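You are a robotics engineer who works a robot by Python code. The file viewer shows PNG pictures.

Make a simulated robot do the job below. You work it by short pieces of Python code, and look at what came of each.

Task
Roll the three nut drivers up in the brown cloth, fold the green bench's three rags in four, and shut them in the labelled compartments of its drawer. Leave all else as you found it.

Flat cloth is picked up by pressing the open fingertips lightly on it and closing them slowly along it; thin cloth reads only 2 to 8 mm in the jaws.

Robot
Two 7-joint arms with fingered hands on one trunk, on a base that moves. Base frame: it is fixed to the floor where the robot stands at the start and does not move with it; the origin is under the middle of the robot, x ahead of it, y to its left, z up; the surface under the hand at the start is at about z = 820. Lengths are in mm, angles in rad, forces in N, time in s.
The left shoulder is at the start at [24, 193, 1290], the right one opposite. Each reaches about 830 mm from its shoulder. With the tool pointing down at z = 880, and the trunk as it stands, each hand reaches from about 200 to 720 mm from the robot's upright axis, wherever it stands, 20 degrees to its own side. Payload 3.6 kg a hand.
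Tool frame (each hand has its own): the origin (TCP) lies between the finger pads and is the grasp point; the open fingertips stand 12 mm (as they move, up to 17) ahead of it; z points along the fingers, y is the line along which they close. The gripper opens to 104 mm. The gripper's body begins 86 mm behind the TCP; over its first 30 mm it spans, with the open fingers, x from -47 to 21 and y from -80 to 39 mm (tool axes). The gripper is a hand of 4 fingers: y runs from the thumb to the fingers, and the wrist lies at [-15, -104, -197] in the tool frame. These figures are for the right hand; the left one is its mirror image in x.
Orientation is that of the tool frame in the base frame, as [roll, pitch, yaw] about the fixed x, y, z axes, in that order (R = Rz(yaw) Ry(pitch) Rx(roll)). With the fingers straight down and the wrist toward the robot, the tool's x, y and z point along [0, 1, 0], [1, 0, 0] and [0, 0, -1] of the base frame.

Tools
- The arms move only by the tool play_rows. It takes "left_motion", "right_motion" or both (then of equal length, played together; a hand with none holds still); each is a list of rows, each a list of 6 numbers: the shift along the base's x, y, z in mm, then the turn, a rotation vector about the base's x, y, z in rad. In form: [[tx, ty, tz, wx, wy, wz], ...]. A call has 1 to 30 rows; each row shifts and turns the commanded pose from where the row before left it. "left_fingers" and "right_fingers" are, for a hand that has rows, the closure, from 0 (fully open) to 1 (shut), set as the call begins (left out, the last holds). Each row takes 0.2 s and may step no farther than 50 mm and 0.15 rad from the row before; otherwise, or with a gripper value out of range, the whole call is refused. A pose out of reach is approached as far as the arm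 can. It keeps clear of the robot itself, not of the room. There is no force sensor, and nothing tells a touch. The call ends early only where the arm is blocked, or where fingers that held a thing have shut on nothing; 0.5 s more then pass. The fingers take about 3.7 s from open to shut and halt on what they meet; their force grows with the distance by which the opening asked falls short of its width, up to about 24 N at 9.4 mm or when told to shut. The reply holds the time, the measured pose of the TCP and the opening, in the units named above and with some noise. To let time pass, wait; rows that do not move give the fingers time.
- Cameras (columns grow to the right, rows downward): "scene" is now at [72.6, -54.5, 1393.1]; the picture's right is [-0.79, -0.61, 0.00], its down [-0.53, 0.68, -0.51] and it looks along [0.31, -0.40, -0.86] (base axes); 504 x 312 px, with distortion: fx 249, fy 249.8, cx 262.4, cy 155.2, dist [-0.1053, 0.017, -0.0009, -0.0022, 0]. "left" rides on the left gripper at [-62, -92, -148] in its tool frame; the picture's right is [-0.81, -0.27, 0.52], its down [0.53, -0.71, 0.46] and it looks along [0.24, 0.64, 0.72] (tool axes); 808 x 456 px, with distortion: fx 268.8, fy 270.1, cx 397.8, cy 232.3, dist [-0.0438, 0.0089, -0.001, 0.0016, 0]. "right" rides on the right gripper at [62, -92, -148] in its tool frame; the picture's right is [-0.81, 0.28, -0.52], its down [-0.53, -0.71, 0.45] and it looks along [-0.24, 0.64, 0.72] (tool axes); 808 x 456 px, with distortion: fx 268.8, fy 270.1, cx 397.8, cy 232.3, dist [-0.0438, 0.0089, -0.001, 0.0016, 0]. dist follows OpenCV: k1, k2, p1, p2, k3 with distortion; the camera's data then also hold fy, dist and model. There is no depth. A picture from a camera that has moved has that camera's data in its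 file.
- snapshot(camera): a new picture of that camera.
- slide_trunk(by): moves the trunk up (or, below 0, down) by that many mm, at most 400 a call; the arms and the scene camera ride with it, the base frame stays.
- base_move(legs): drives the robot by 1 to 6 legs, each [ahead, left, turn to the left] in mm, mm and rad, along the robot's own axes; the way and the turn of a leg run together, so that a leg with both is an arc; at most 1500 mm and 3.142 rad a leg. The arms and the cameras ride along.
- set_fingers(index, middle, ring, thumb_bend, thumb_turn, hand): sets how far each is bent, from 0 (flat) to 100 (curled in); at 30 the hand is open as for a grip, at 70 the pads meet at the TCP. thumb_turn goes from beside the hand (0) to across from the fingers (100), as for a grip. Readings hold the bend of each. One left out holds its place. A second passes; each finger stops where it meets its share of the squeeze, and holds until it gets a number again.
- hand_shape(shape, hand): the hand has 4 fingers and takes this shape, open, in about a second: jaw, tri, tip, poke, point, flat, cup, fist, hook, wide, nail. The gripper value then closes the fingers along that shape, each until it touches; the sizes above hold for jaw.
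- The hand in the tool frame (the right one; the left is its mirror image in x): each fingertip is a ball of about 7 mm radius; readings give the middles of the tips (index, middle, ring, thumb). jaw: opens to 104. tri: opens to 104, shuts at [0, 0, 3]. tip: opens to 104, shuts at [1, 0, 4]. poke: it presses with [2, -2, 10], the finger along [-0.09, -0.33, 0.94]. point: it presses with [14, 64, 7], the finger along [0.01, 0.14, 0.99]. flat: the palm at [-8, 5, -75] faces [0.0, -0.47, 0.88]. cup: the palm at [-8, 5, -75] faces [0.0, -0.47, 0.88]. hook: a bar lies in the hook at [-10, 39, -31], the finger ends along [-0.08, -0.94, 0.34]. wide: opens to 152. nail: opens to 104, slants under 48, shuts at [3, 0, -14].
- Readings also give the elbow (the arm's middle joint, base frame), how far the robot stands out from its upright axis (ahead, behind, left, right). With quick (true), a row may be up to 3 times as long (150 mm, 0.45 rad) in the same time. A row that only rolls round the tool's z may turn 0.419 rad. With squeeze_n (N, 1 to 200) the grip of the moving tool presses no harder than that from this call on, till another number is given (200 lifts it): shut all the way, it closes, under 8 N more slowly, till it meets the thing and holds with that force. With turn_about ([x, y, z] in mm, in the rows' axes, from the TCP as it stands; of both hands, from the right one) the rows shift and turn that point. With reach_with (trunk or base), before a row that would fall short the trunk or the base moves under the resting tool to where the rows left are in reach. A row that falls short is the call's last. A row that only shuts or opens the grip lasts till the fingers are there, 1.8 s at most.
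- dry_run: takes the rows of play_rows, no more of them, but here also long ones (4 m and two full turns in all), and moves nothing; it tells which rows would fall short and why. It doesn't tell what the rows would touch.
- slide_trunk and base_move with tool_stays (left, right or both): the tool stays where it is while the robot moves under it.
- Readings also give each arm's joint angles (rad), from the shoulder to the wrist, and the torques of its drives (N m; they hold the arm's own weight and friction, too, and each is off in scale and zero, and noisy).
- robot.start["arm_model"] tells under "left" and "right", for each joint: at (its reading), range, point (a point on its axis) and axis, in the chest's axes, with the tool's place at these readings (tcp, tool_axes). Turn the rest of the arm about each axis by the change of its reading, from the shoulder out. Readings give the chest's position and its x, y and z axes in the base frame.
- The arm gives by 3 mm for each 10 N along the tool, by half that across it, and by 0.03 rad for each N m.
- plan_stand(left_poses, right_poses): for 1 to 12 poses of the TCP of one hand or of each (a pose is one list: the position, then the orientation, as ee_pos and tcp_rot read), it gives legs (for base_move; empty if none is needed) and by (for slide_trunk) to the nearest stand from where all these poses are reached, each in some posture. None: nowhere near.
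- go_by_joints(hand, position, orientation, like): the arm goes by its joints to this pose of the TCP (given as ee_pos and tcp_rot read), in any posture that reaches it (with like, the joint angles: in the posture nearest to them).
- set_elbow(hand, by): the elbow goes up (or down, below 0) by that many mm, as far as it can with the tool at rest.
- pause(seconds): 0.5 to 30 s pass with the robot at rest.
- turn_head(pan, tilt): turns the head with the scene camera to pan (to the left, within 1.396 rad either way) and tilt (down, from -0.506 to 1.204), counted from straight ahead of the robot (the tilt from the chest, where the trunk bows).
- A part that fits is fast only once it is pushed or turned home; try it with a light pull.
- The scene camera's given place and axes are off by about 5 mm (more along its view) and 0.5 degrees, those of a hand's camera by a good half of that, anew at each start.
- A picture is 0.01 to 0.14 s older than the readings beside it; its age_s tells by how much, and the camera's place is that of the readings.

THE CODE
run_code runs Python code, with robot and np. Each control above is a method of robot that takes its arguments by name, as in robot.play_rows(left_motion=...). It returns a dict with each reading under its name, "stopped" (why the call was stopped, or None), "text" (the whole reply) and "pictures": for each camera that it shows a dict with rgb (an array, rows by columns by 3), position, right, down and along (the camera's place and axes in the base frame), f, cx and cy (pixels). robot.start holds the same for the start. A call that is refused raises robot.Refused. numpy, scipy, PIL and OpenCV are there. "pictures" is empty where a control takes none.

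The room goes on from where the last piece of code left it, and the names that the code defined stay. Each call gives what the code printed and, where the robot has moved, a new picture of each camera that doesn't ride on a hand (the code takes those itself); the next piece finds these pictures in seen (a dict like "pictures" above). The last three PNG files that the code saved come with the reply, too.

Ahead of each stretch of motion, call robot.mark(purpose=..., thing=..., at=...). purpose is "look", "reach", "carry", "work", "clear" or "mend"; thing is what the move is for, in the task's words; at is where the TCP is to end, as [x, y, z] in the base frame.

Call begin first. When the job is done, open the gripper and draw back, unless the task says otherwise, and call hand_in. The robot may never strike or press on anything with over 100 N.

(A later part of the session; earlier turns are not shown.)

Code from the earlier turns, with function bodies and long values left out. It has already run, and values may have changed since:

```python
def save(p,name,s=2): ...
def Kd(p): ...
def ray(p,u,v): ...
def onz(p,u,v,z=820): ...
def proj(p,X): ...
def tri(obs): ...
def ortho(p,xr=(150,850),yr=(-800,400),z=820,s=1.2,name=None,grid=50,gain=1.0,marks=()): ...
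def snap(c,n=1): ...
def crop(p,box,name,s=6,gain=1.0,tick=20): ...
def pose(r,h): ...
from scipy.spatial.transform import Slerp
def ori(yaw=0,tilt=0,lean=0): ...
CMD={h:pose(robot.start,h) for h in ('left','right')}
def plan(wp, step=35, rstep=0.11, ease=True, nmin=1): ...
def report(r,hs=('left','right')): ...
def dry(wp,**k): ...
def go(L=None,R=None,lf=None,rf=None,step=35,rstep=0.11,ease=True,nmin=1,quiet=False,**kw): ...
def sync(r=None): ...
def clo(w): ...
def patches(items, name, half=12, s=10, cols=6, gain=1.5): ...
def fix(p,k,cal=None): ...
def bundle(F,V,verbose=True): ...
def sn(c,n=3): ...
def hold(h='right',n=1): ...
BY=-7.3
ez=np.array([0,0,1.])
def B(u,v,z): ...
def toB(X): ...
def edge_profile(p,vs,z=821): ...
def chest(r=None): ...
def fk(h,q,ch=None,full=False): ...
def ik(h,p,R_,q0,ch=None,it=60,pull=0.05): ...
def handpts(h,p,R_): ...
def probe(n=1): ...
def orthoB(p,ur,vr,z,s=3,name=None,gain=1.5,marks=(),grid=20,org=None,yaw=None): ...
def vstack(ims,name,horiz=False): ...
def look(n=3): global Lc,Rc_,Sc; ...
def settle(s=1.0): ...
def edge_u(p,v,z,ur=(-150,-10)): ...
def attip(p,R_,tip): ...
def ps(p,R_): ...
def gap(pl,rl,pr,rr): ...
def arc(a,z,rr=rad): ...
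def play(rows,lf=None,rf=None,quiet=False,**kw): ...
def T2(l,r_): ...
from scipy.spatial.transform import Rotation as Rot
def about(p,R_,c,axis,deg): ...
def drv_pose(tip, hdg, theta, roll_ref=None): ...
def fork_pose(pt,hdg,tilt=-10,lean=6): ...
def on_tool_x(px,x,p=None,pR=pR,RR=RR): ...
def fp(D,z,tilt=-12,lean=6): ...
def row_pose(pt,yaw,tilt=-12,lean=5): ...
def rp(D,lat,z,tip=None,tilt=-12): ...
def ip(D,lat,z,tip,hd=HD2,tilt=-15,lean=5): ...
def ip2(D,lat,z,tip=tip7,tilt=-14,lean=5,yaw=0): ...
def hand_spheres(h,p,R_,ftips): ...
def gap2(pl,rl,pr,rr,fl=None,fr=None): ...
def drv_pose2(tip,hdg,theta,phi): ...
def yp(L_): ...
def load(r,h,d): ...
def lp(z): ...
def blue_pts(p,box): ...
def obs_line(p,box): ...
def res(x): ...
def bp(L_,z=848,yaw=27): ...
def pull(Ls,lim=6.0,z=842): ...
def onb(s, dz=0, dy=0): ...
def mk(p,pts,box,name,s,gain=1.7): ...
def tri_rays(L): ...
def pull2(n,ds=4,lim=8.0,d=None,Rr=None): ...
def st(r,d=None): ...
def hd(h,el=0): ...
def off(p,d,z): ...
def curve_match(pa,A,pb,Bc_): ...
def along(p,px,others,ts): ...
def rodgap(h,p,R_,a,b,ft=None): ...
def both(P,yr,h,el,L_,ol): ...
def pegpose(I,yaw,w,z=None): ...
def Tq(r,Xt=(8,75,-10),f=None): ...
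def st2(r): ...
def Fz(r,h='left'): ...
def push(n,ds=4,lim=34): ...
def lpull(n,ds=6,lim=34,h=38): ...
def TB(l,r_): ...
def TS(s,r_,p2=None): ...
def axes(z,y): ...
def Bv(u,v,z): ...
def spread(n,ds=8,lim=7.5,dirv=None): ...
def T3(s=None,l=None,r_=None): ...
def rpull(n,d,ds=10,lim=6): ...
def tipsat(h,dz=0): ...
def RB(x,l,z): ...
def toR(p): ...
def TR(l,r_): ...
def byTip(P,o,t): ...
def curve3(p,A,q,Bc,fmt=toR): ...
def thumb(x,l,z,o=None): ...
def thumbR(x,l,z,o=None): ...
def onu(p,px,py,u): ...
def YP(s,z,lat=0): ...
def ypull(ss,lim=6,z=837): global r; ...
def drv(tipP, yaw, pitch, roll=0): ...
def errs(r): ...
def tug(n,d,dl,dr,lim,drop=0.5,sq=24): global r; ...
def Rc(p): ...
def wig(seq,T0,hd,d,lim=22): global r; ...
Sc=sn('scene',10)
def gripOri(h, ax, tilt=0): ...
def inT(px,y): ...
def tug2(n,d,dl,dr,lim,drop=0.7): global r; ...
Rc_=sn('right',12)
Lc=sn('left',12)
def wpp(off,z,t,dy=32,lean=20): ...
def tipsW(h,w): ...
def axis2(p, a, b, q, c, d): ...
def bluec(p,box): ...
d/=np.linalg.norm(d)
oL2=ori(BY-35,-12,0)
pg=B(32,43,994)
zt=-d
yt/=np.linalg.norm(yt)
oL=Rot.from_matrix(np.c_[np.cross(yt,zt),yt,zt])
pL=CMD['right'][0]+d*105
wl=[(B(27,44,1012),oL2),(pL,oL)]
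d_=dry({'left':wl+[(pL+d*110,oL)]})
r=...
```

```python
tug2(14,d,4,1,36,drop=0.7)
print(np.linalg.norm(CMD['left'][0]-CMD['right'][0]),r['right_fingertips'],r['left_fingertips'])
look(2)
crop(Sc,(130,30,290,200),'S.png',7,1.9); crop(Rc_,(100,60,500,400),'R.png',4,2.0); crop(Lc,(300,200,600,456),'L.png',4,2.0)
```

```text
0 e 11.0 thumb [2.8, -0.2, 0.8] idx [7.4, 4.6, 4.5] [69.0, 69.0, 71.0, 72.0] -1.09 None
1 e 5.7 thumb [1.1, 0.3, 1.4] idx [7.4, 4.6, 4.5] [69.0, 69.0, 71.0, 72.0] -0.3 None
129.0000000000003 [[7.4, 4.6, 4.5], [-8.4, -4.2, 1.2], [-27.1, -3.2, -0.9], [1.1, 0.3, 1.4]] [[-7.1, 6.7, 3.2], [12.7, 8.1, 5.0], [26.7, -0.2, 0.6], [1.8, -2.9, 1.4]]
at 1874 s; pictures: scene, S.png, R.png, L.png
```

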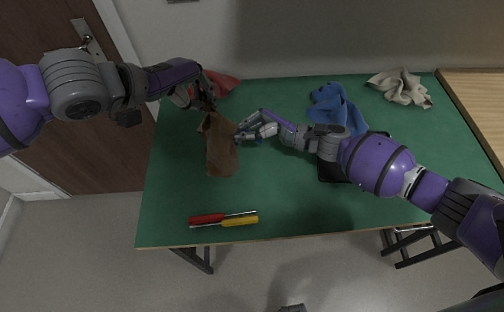

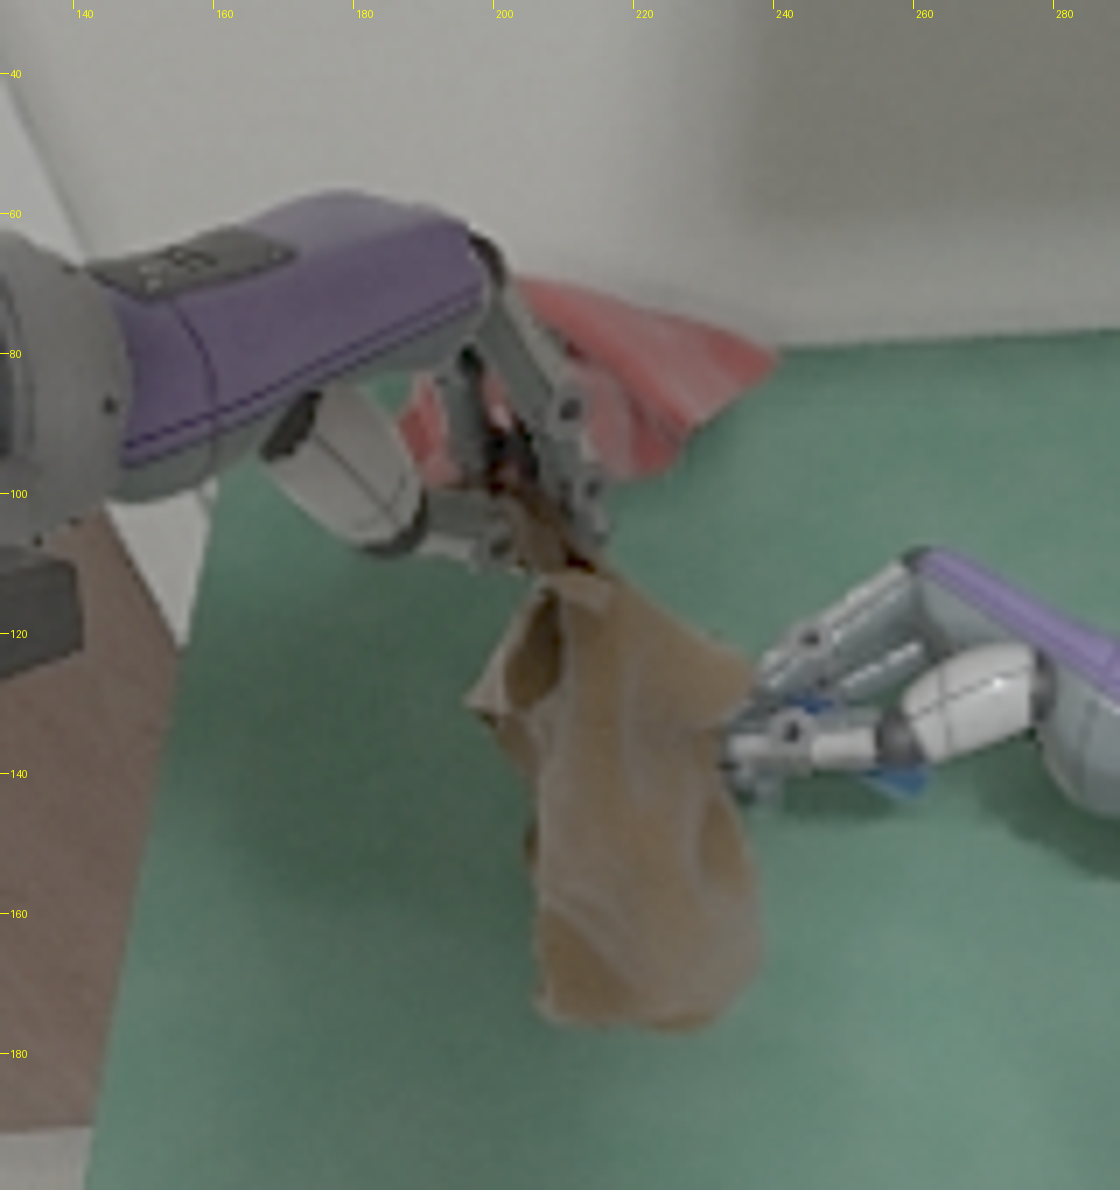

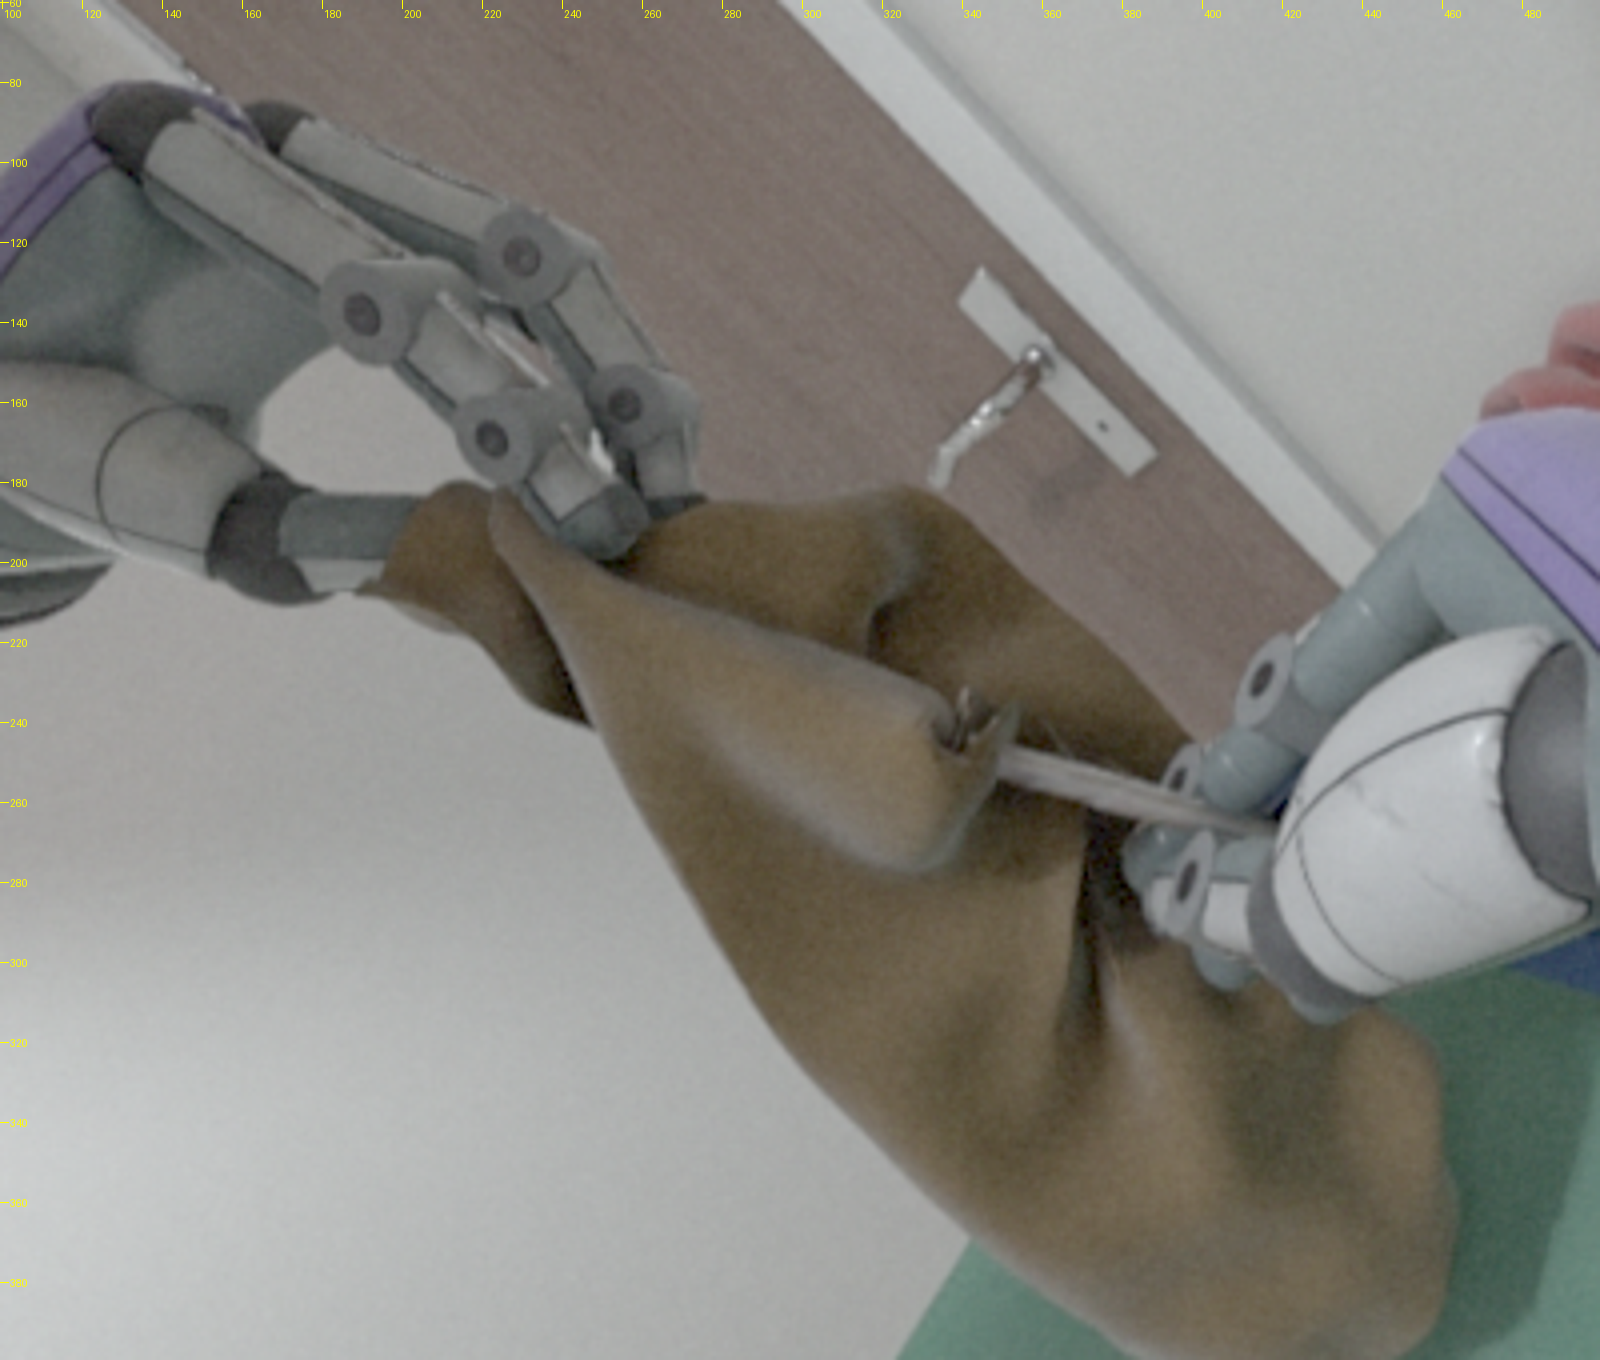

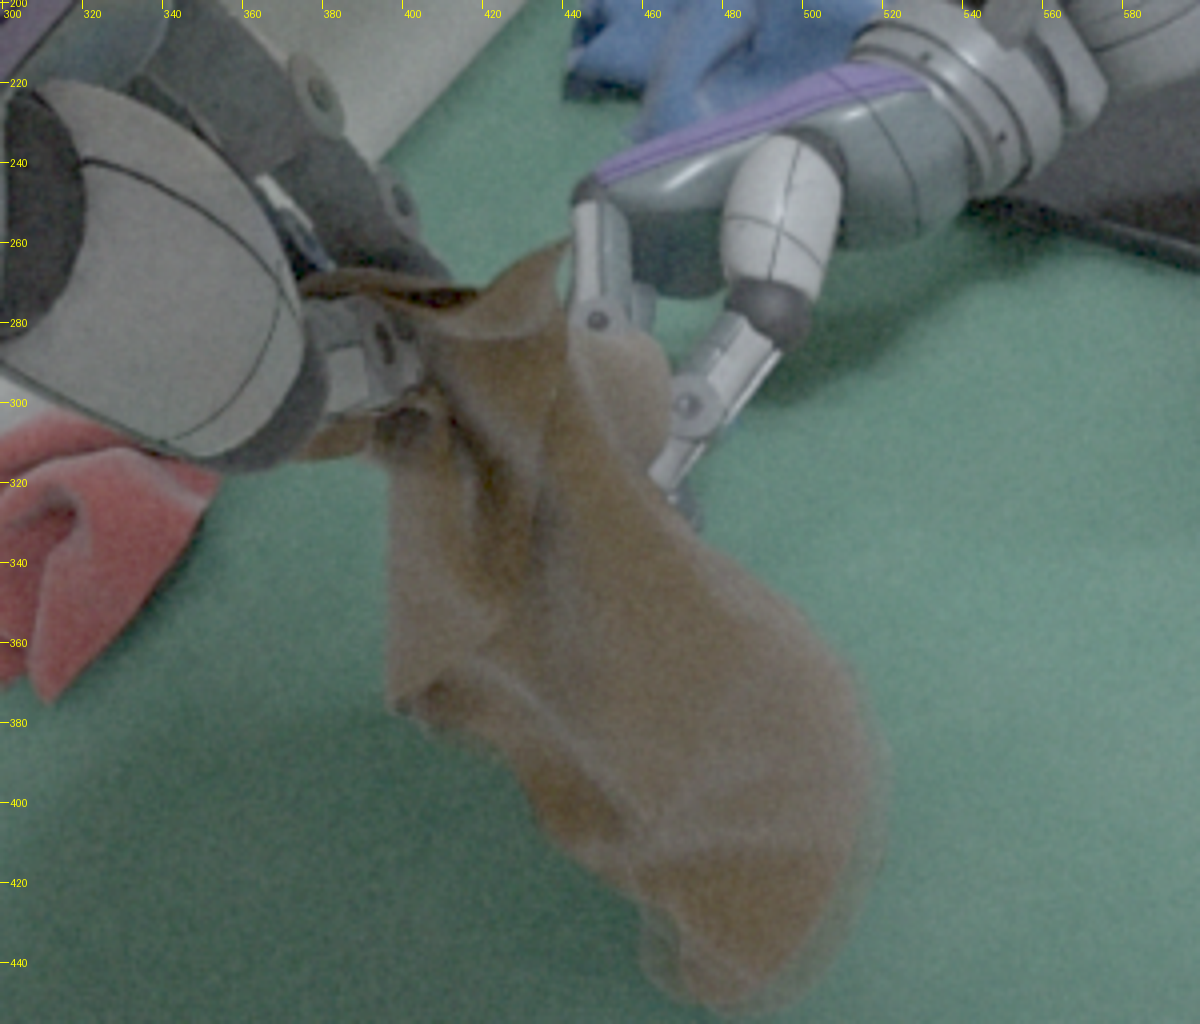

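```python
tug2(14,d,4,1,36,drop=0.7)
print(np.linalg.norm(CMD['left'][0]-CMD['right'][0]),r['right_fingertips'],r['left_fingertips'])
look(2)
crop(Sc,(130,30,290,200),'S.png',7,1.9); crop(Rc_,(60,40,500,400),'R.png',3,2.0); crop(Rc_,(280,190,420,300),'R2.png',9,2.0)
```

```text
0 e 7.3 thumb [1.1, 0.3, 1.4] idx [7.4, 4.6, 4.5] [69.0, 69.0, 71.0, 72.0] -0.71 None
1 e 9.1 thumb [1.6, 1.1, 0.7] idx [7.3, 5.5, 4.8] [69.0, 69.0, 71.0, 72.0] -0.82 None
2 e 9.8 thumb [1.6, 1.1, 0.7] idx [7.3, 5.5, 4.8] [69.0, 69.0, 71.0, 72.0] -0.92 None
3 e 11.6 thumb [1.6, 1.1, 0.7] idx [8.0, 4.8, 5.4] [68.0, 69.0, 71.0, 72.0] -1.48 None
4 e 14.9 thumb [1.6, 1.7, 0.7] idx [8.0, 4.8, 5.4] [68.0, 69.0, 71.0, 72.0] -1.64 None
5 e 16.7 thumb [1.6, 1.7, 0.7] idx [8.0, 4.8, 5.4] [66.0, 69.0, 71.0, 73.0] -2.01 None
6 e 14.6 thumb [1.6, 1.7, 0.7] idx [8.0, 4.8, 5.4] [66.0, 69.0, 71.0, 73.0] -1.6 None
7 e 18.3 thumb [1.6, 1.7, 0.7] idx [8.0, 4.8, 5.4] [66.0, 69.0, 71.0, 73.0] -2.09 None
8 e 20.7 thumb [1.6, 1.7, 0.7] idx [8.0, 4.8, 5.4] [65.0, 69.0, 71.0, 74.0] -2.7 None
9 e 22.8 thumb [1.6, 1.7, 0.7] idx [8.0, 4.8, 5.4] [65.0, 69.0, 71.0, 74.0] -2.82 None
10 e 25.6 thumb [1.6, 1.7, 0.7] idx [8.0, 4.8, 5.4] [64.0, 68.0, 71.0, 75.0] -3.31 None
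11 e 29.1 thumb [1.6, 1.7, 0.7] idx [7.5, 7.0, 4.9] [63.0, 68.0, 71.0, 75.0] -3.67 None
12 e 32.3 thumb [1.6, 1.7, 0.7] idx [8.6, 7.2, 6.4] [62.0, 68.0, 72.0, 76.0] -3.99 None
13 e 35.1 thumb [2.8, 0.5, 1.3] idx [8.6, 7.2, 6.4] [61.0, 70.0, 72.0, 76.0] -4.59 None
199.00000000000108 [[8.6, 7.2, 6.4], [-8.2, -6.1, 0.6], [-26.5, -3.9, -2.2], [2.8, 0.5, 1.3]] [[-8.3, 14.1, 6.8], [12.8, 6.1, 3.3], [27.2, -1.7, 1.0], [-3.0, 2.1, 0.4]]
at 1885 s; pictures: scene, S.png, R.png, R2.png
```

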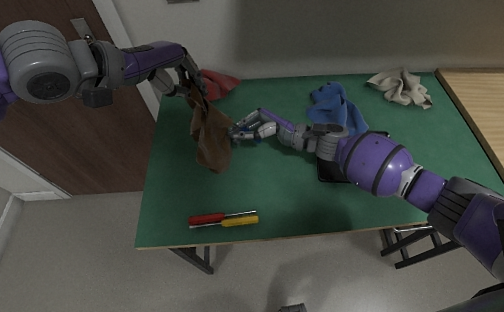

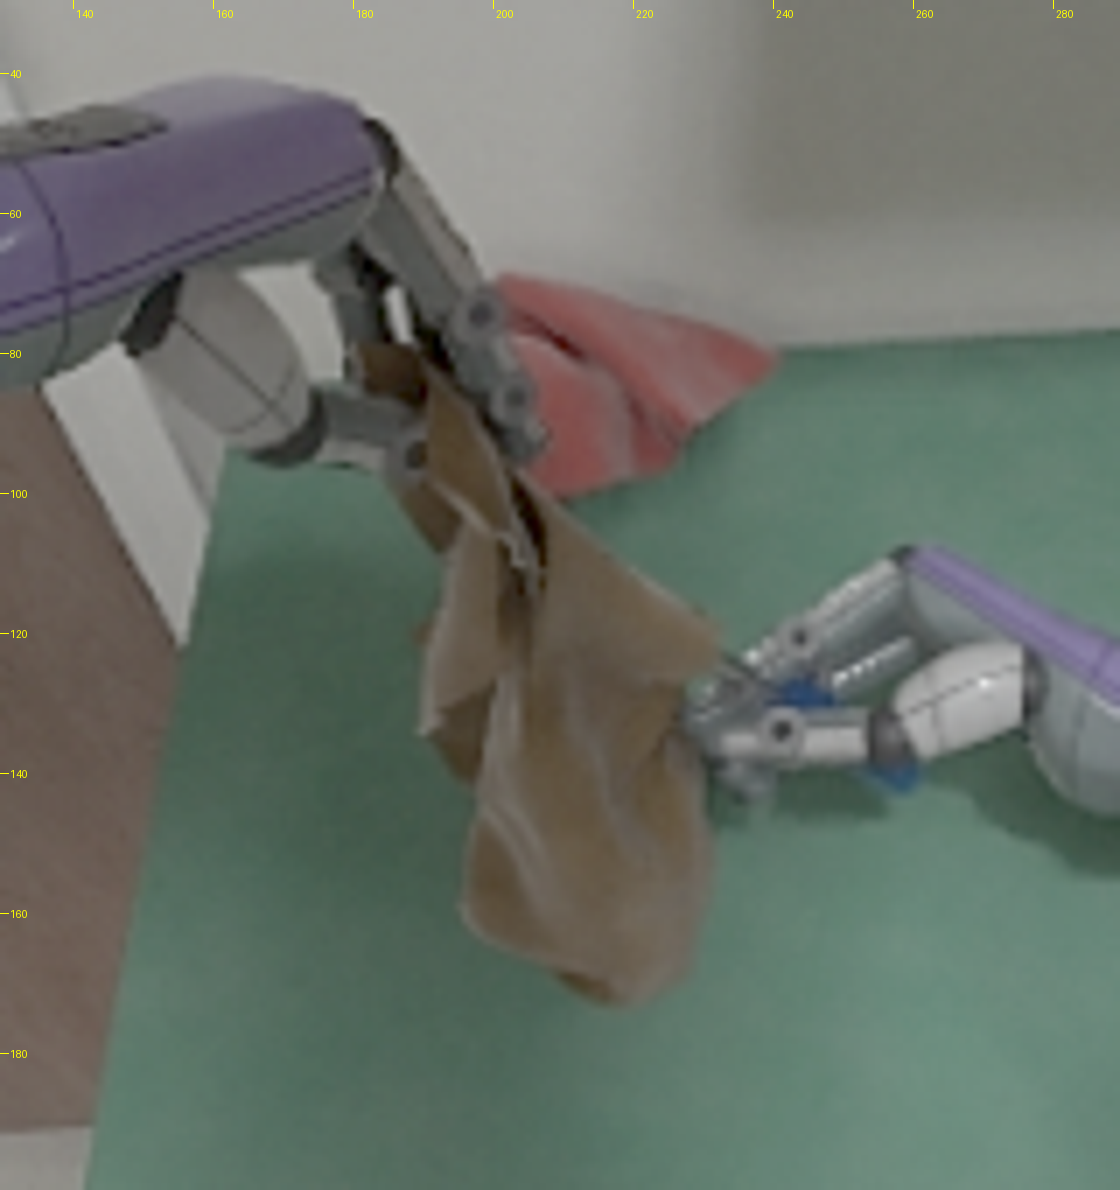

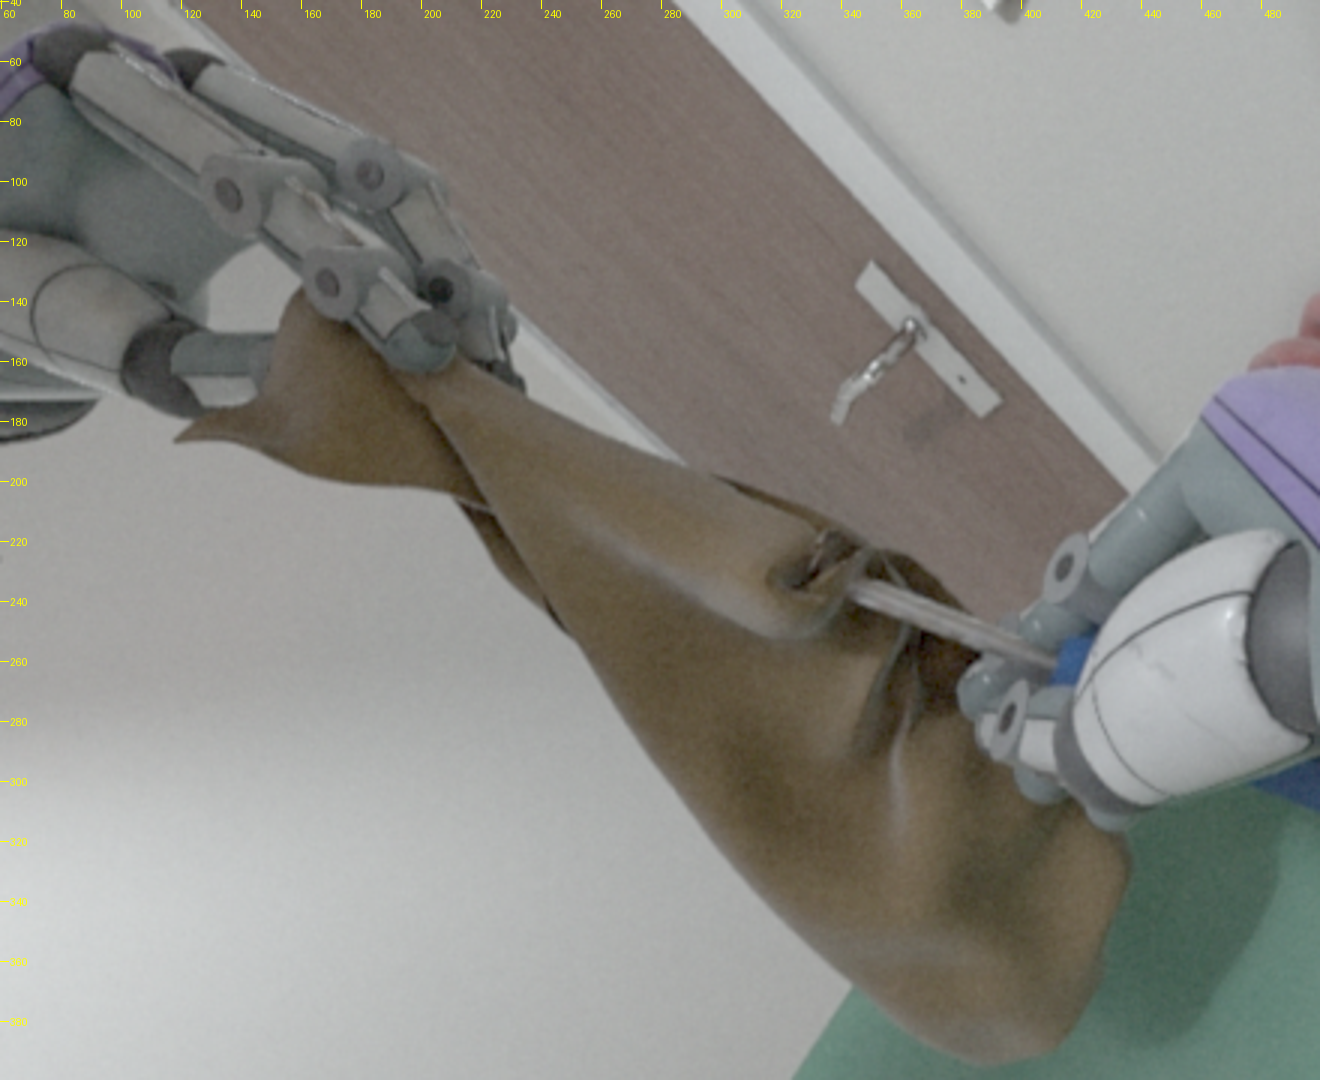

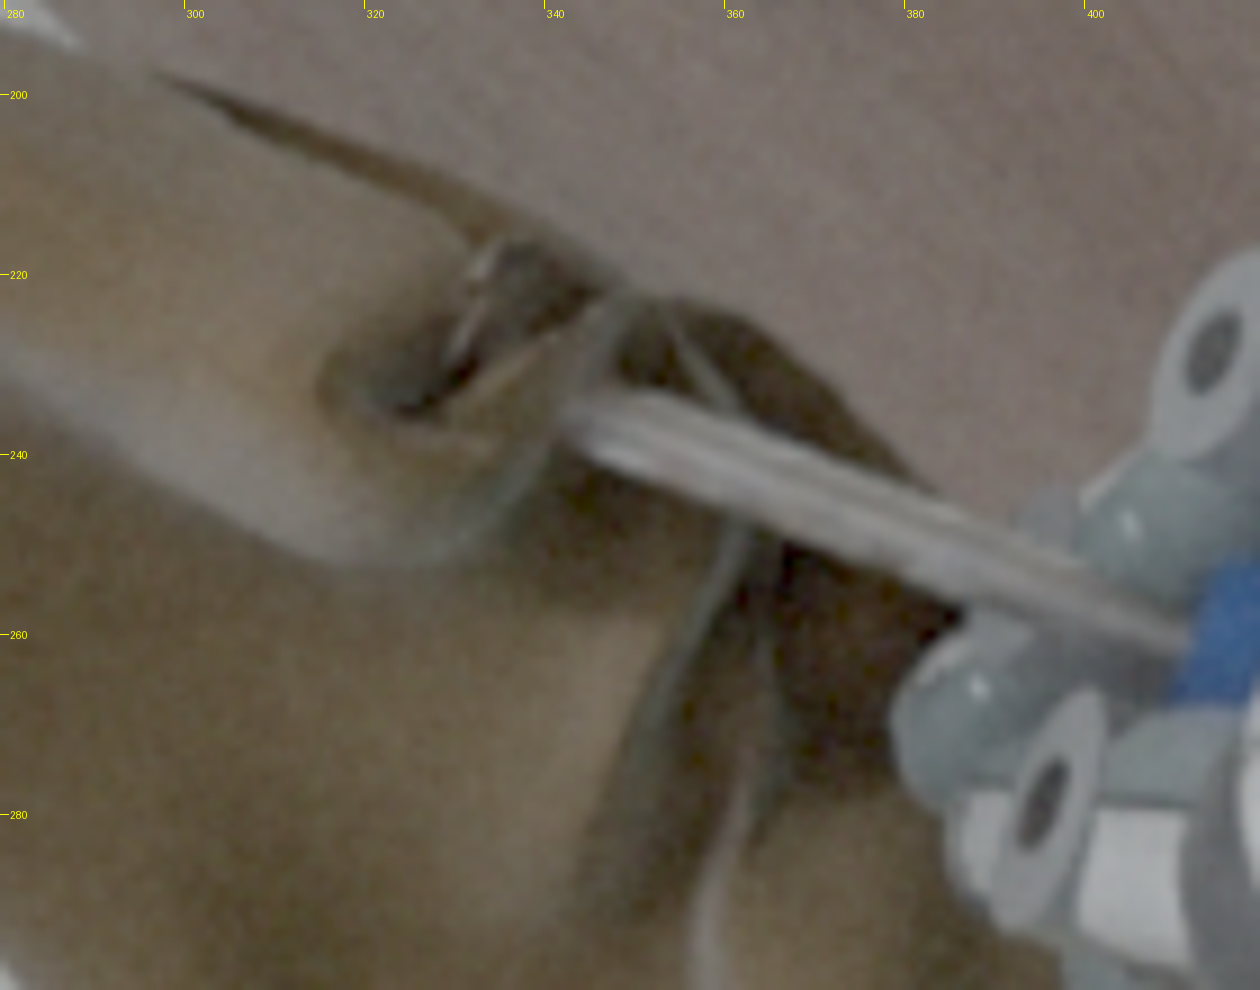

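```python
tug2(5,d,3,1,46,drop=0.85)
print(np.linalg.norm(CMD['left'][0]-CMD['right'][0]),r['right_fingertips'],r['left_fingertips'])
look(2)
crop(Sc,(130,30,290,200),'S.png',7,1.9); crop(Rc_,(60,40,500,400),'R.png',3,2.0); crop(Rc_,(280,190,420,300),'R2.png',9,2.0)
```

```text
0 e 4.8 thumb [2.0, 0.7, 0.8] idx [8.9, 6.9, 4.9] [63.0, 72.0, 72.0, 77.0] -0.13 None
1 e 6.1 thumb [2.0, 0.7, 0.8] idx [7.9, 6.9, 4.6] [65.0, 71.0, 72.0, 77.0] -0.39 None
2 e 8.2 thumb [2.0, 0.7, 0.8] idx [7.9, 6.9, 4.6] [64.0, 71.0, 72.0, 76.0] -0.56 None
3 e 9.3 thumb [2.0, 0.7, 0.8] idx [7.9, 6.9, 4.6] [64.0, 70.0, 72.0, 76.0] -0.91 None
4 e 11.3 thumb [2.0, 0.7, 0.8] idx [7.9, 6.9, 4.6] [64.0, 70.0, 72.0, 76.0] -1.08 None
219.0000000000013 [[7.9, 6.9, 4.6], [-9.9, -5.6, 0.0], [-26.5, -3.9, -2.2], [2.0, 0.7, 0.8]] [[-7.7, 11.3, 6.2], [11.2, 5.2, 3.7], [27.2, -1.7, 1.0], [-2.1, 5.9, -2.5]]
at 1893 s; pictures: scene, S.png, R.png, R2.png
```

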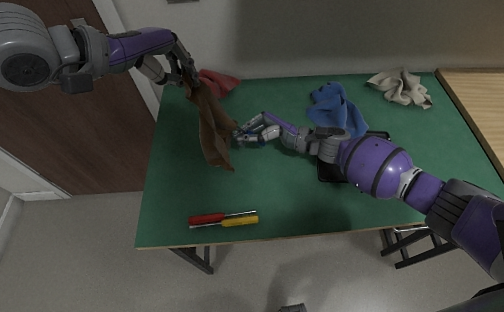

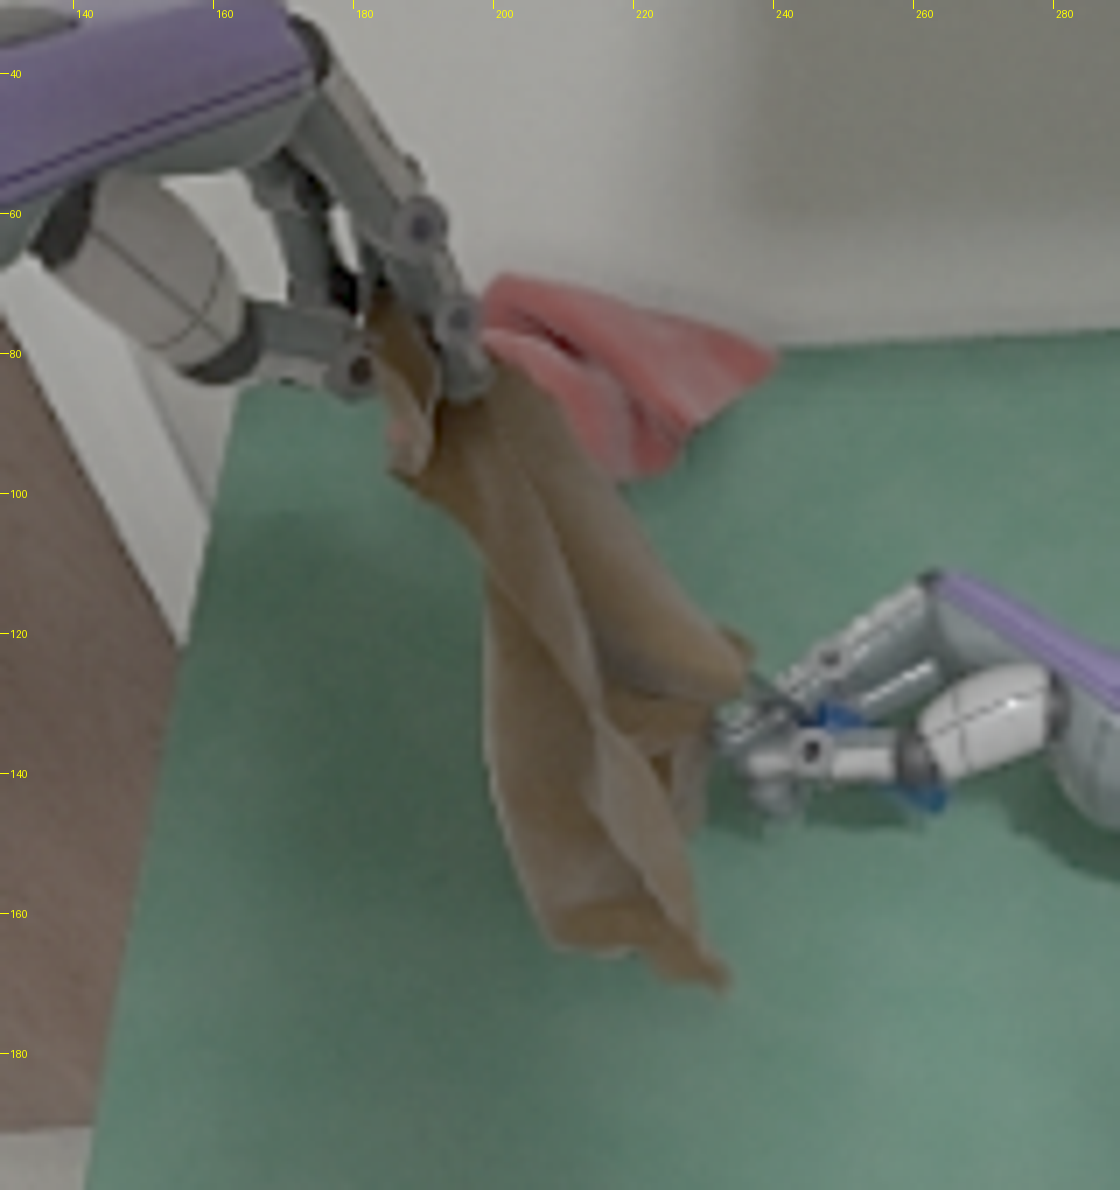

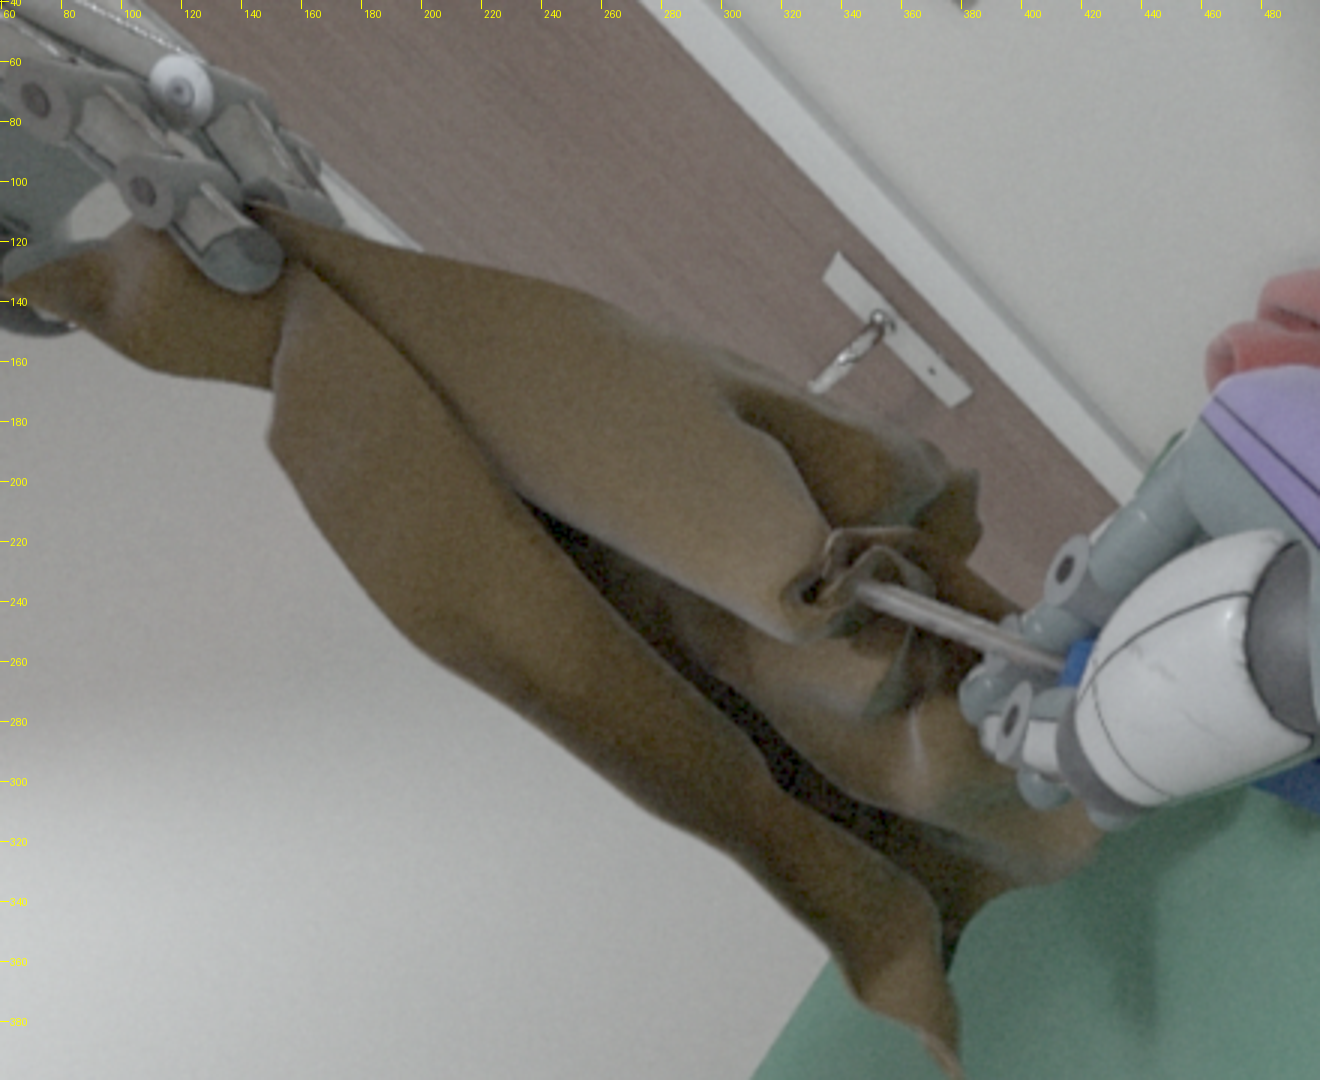

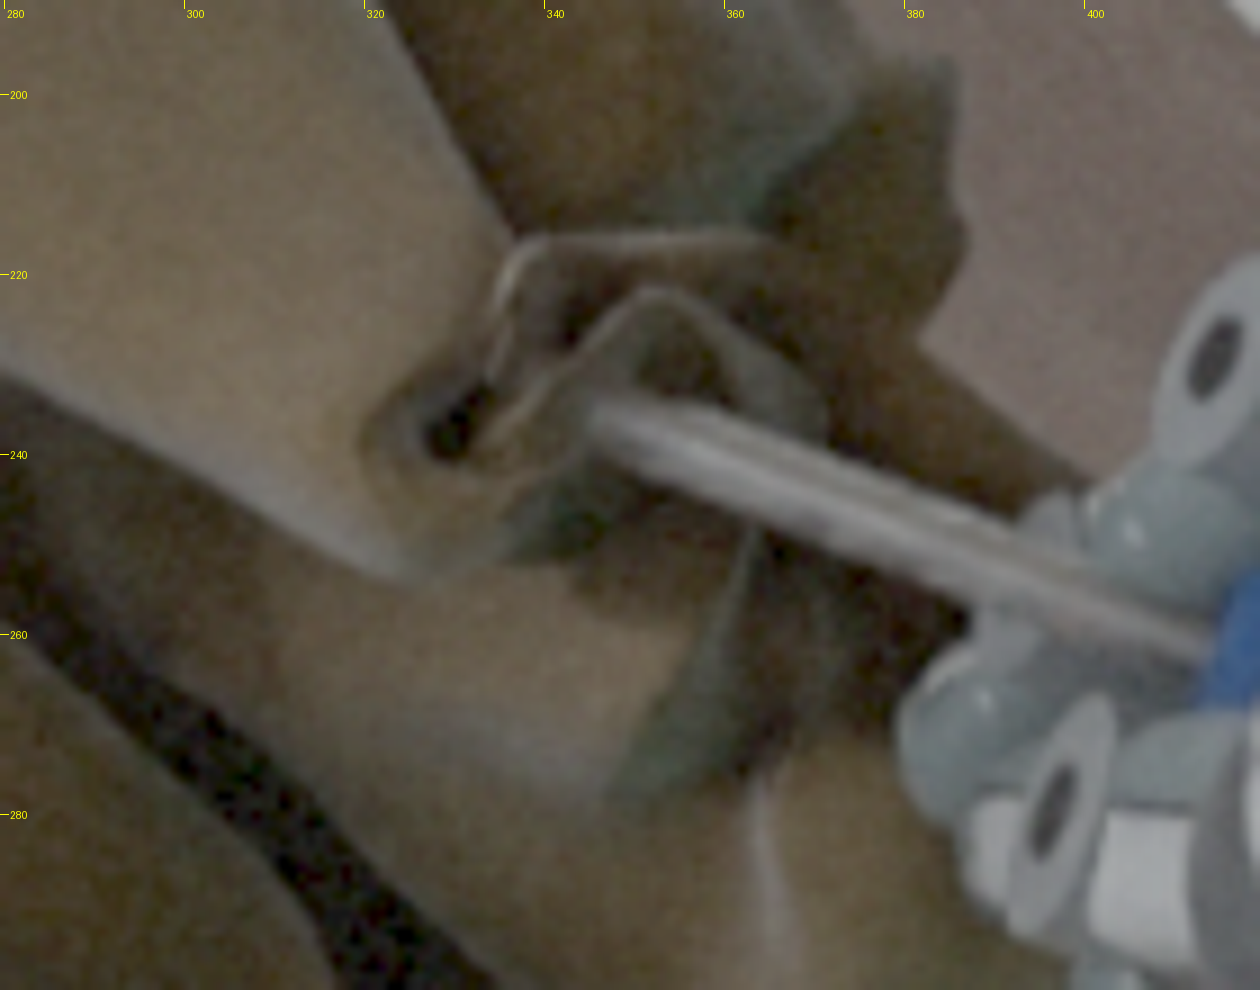

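```python
robot.mark(purpose='mend',thing='blue nut driver, levered out of the brown cloth',at=B(0,150,990).tolist())
zR=Bv(np.cos(np.radians(100)),np.sin(np.radians(100)),0); oR1=Rot.from_matrix(np.c_[ez,np.cross(zR,ez),zR])
pR0,oR0=CMD['right']; pR1=B(30,-25,948)
sl=Slerp([0,1],Rot.concatenate([oR0,oR1]))
oL0=CMD['left'][1]; oL1=ori(BY+10,0,-90); slL=Slerp([0,1],Rot.concatenate([oL0,oL1]))
def ropepos(pR,oR,th,Lr,phm=43):
    ph=np.radians(min(th,phm)); t=np.radians(th)
    return pR+oR.apply(np.array([3,0,-15])+57*np.array([np.cos(ph),0,np.sin(ph)])+Lr*np.array([np.cos(t),0,np.sin(t)]))
wl=[];wr=[]
for f in (0.1,0.3,0.55,0.8,1):
    pR=pR0+(pR1-pR0)*f; oR=sl(f); th=16+(85-16)*f
    wr.append((pR,oR)); wl.append((ropepos(pR,oR,th,141),slL(f)))
for (p,o),q in zip(wl,wr): print(toB(p).round(),round(np.linalg.norm(p-q[0])),gap2(p,o,*q))
d_=dry({'left':wl+[(wl[-1][0]+zR*50,oL1)],'right':wr+[(pR1-zR*30,oR1)]})
```

```text
[  -7.   75. 1091.] 196 (np.float64(167.1), 0, 0)
[  -9.  105. 1073.] 192 (np.float64(162.8), 0, 0)
[  -8.  126. 1050.] 188 (np.float64(159.2), 5, 0)
[  -3.  136. 1026.] 181 (np.float64(153.1), 5, 0)
[1.000e+00 1.370e+02 1.005e+03] 174 (np.float64(146.5), 10, 0)
dry 18 every row is in reach
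left fingertips at the last pose, as now bent (base frame): [[517.0, 168.0, 1013.0], [511.0, 169.0, 994.0], [505.0, 173.0, 978.0], [512.0, 176.0, 1006.0]]
right fingertips at the last pose, as now bent (base frame): [[521.0, -68.0, 957.0], [509.0, -73.0, 939.0], [511.0, -76.0, 923.0], [516.0, -72.0, 951.0]]
at 1893 s; pictures: scene
```

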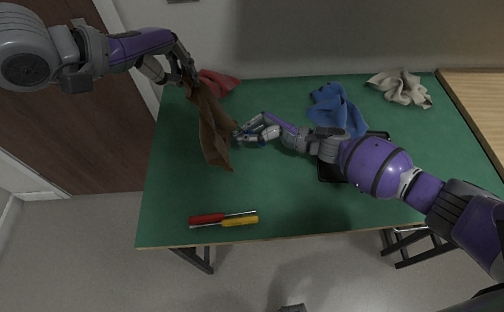

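```python
r=go(L=wl,R=wr,step=12,rstep=0.09)
print(errs(r),r['right_fingertips'],r['left_fingertips'])
look(2)
crop(Sc,(110,60,310,200),'S.png',7,1.9); crop(Rc_,(160,160,520,440),'R.png',4,2.0); crop(Lc,(330,190,620,400),'L.png',5,2.0)
```

```text
left pos [ 507.7  122.1 1007. ] err [ 1.  -0.8  2. ] rerr [-0.1 -0.4  0.1] w 0.0 bend [63.0, 70.0, 72.0, 76.0, 100.0] elbow [122.0, 392.0, 1049.0]
right pos [512.7 -41.1 949.5] err [-1.8  0.1  1.5] rerr [-0.3  0.2  0.2] w 0.0 bend [66.0, 74.0, 73.0, 70.0, 100.0] elbow [175.0, -360.0, 1040.0]
["left joints allow a turn about the tool's z of: [1.571, -2.967]", "right joints allow a turn about the tool's z of: [1.047, -1.047]"]
(array([ 1.06079009, -0.71664454,  2.02387928]), array([-1.77967648, -0.11778932,  1.5       ])) [[6.9, 7.2, 4.7], [-10.0, -8.0, -0.3], [-26.5, -3.9, -2.2], [0.0, 2.0, 0.7]] [[-9.4, 12.3, 5.8], [10.6, 4.6, 5.0], [27.2, -1.7, 1.0], [-2.1, 5.9, -2.5]]
at 1899 s; pictures: scene, S.png, R.png, L.png
```

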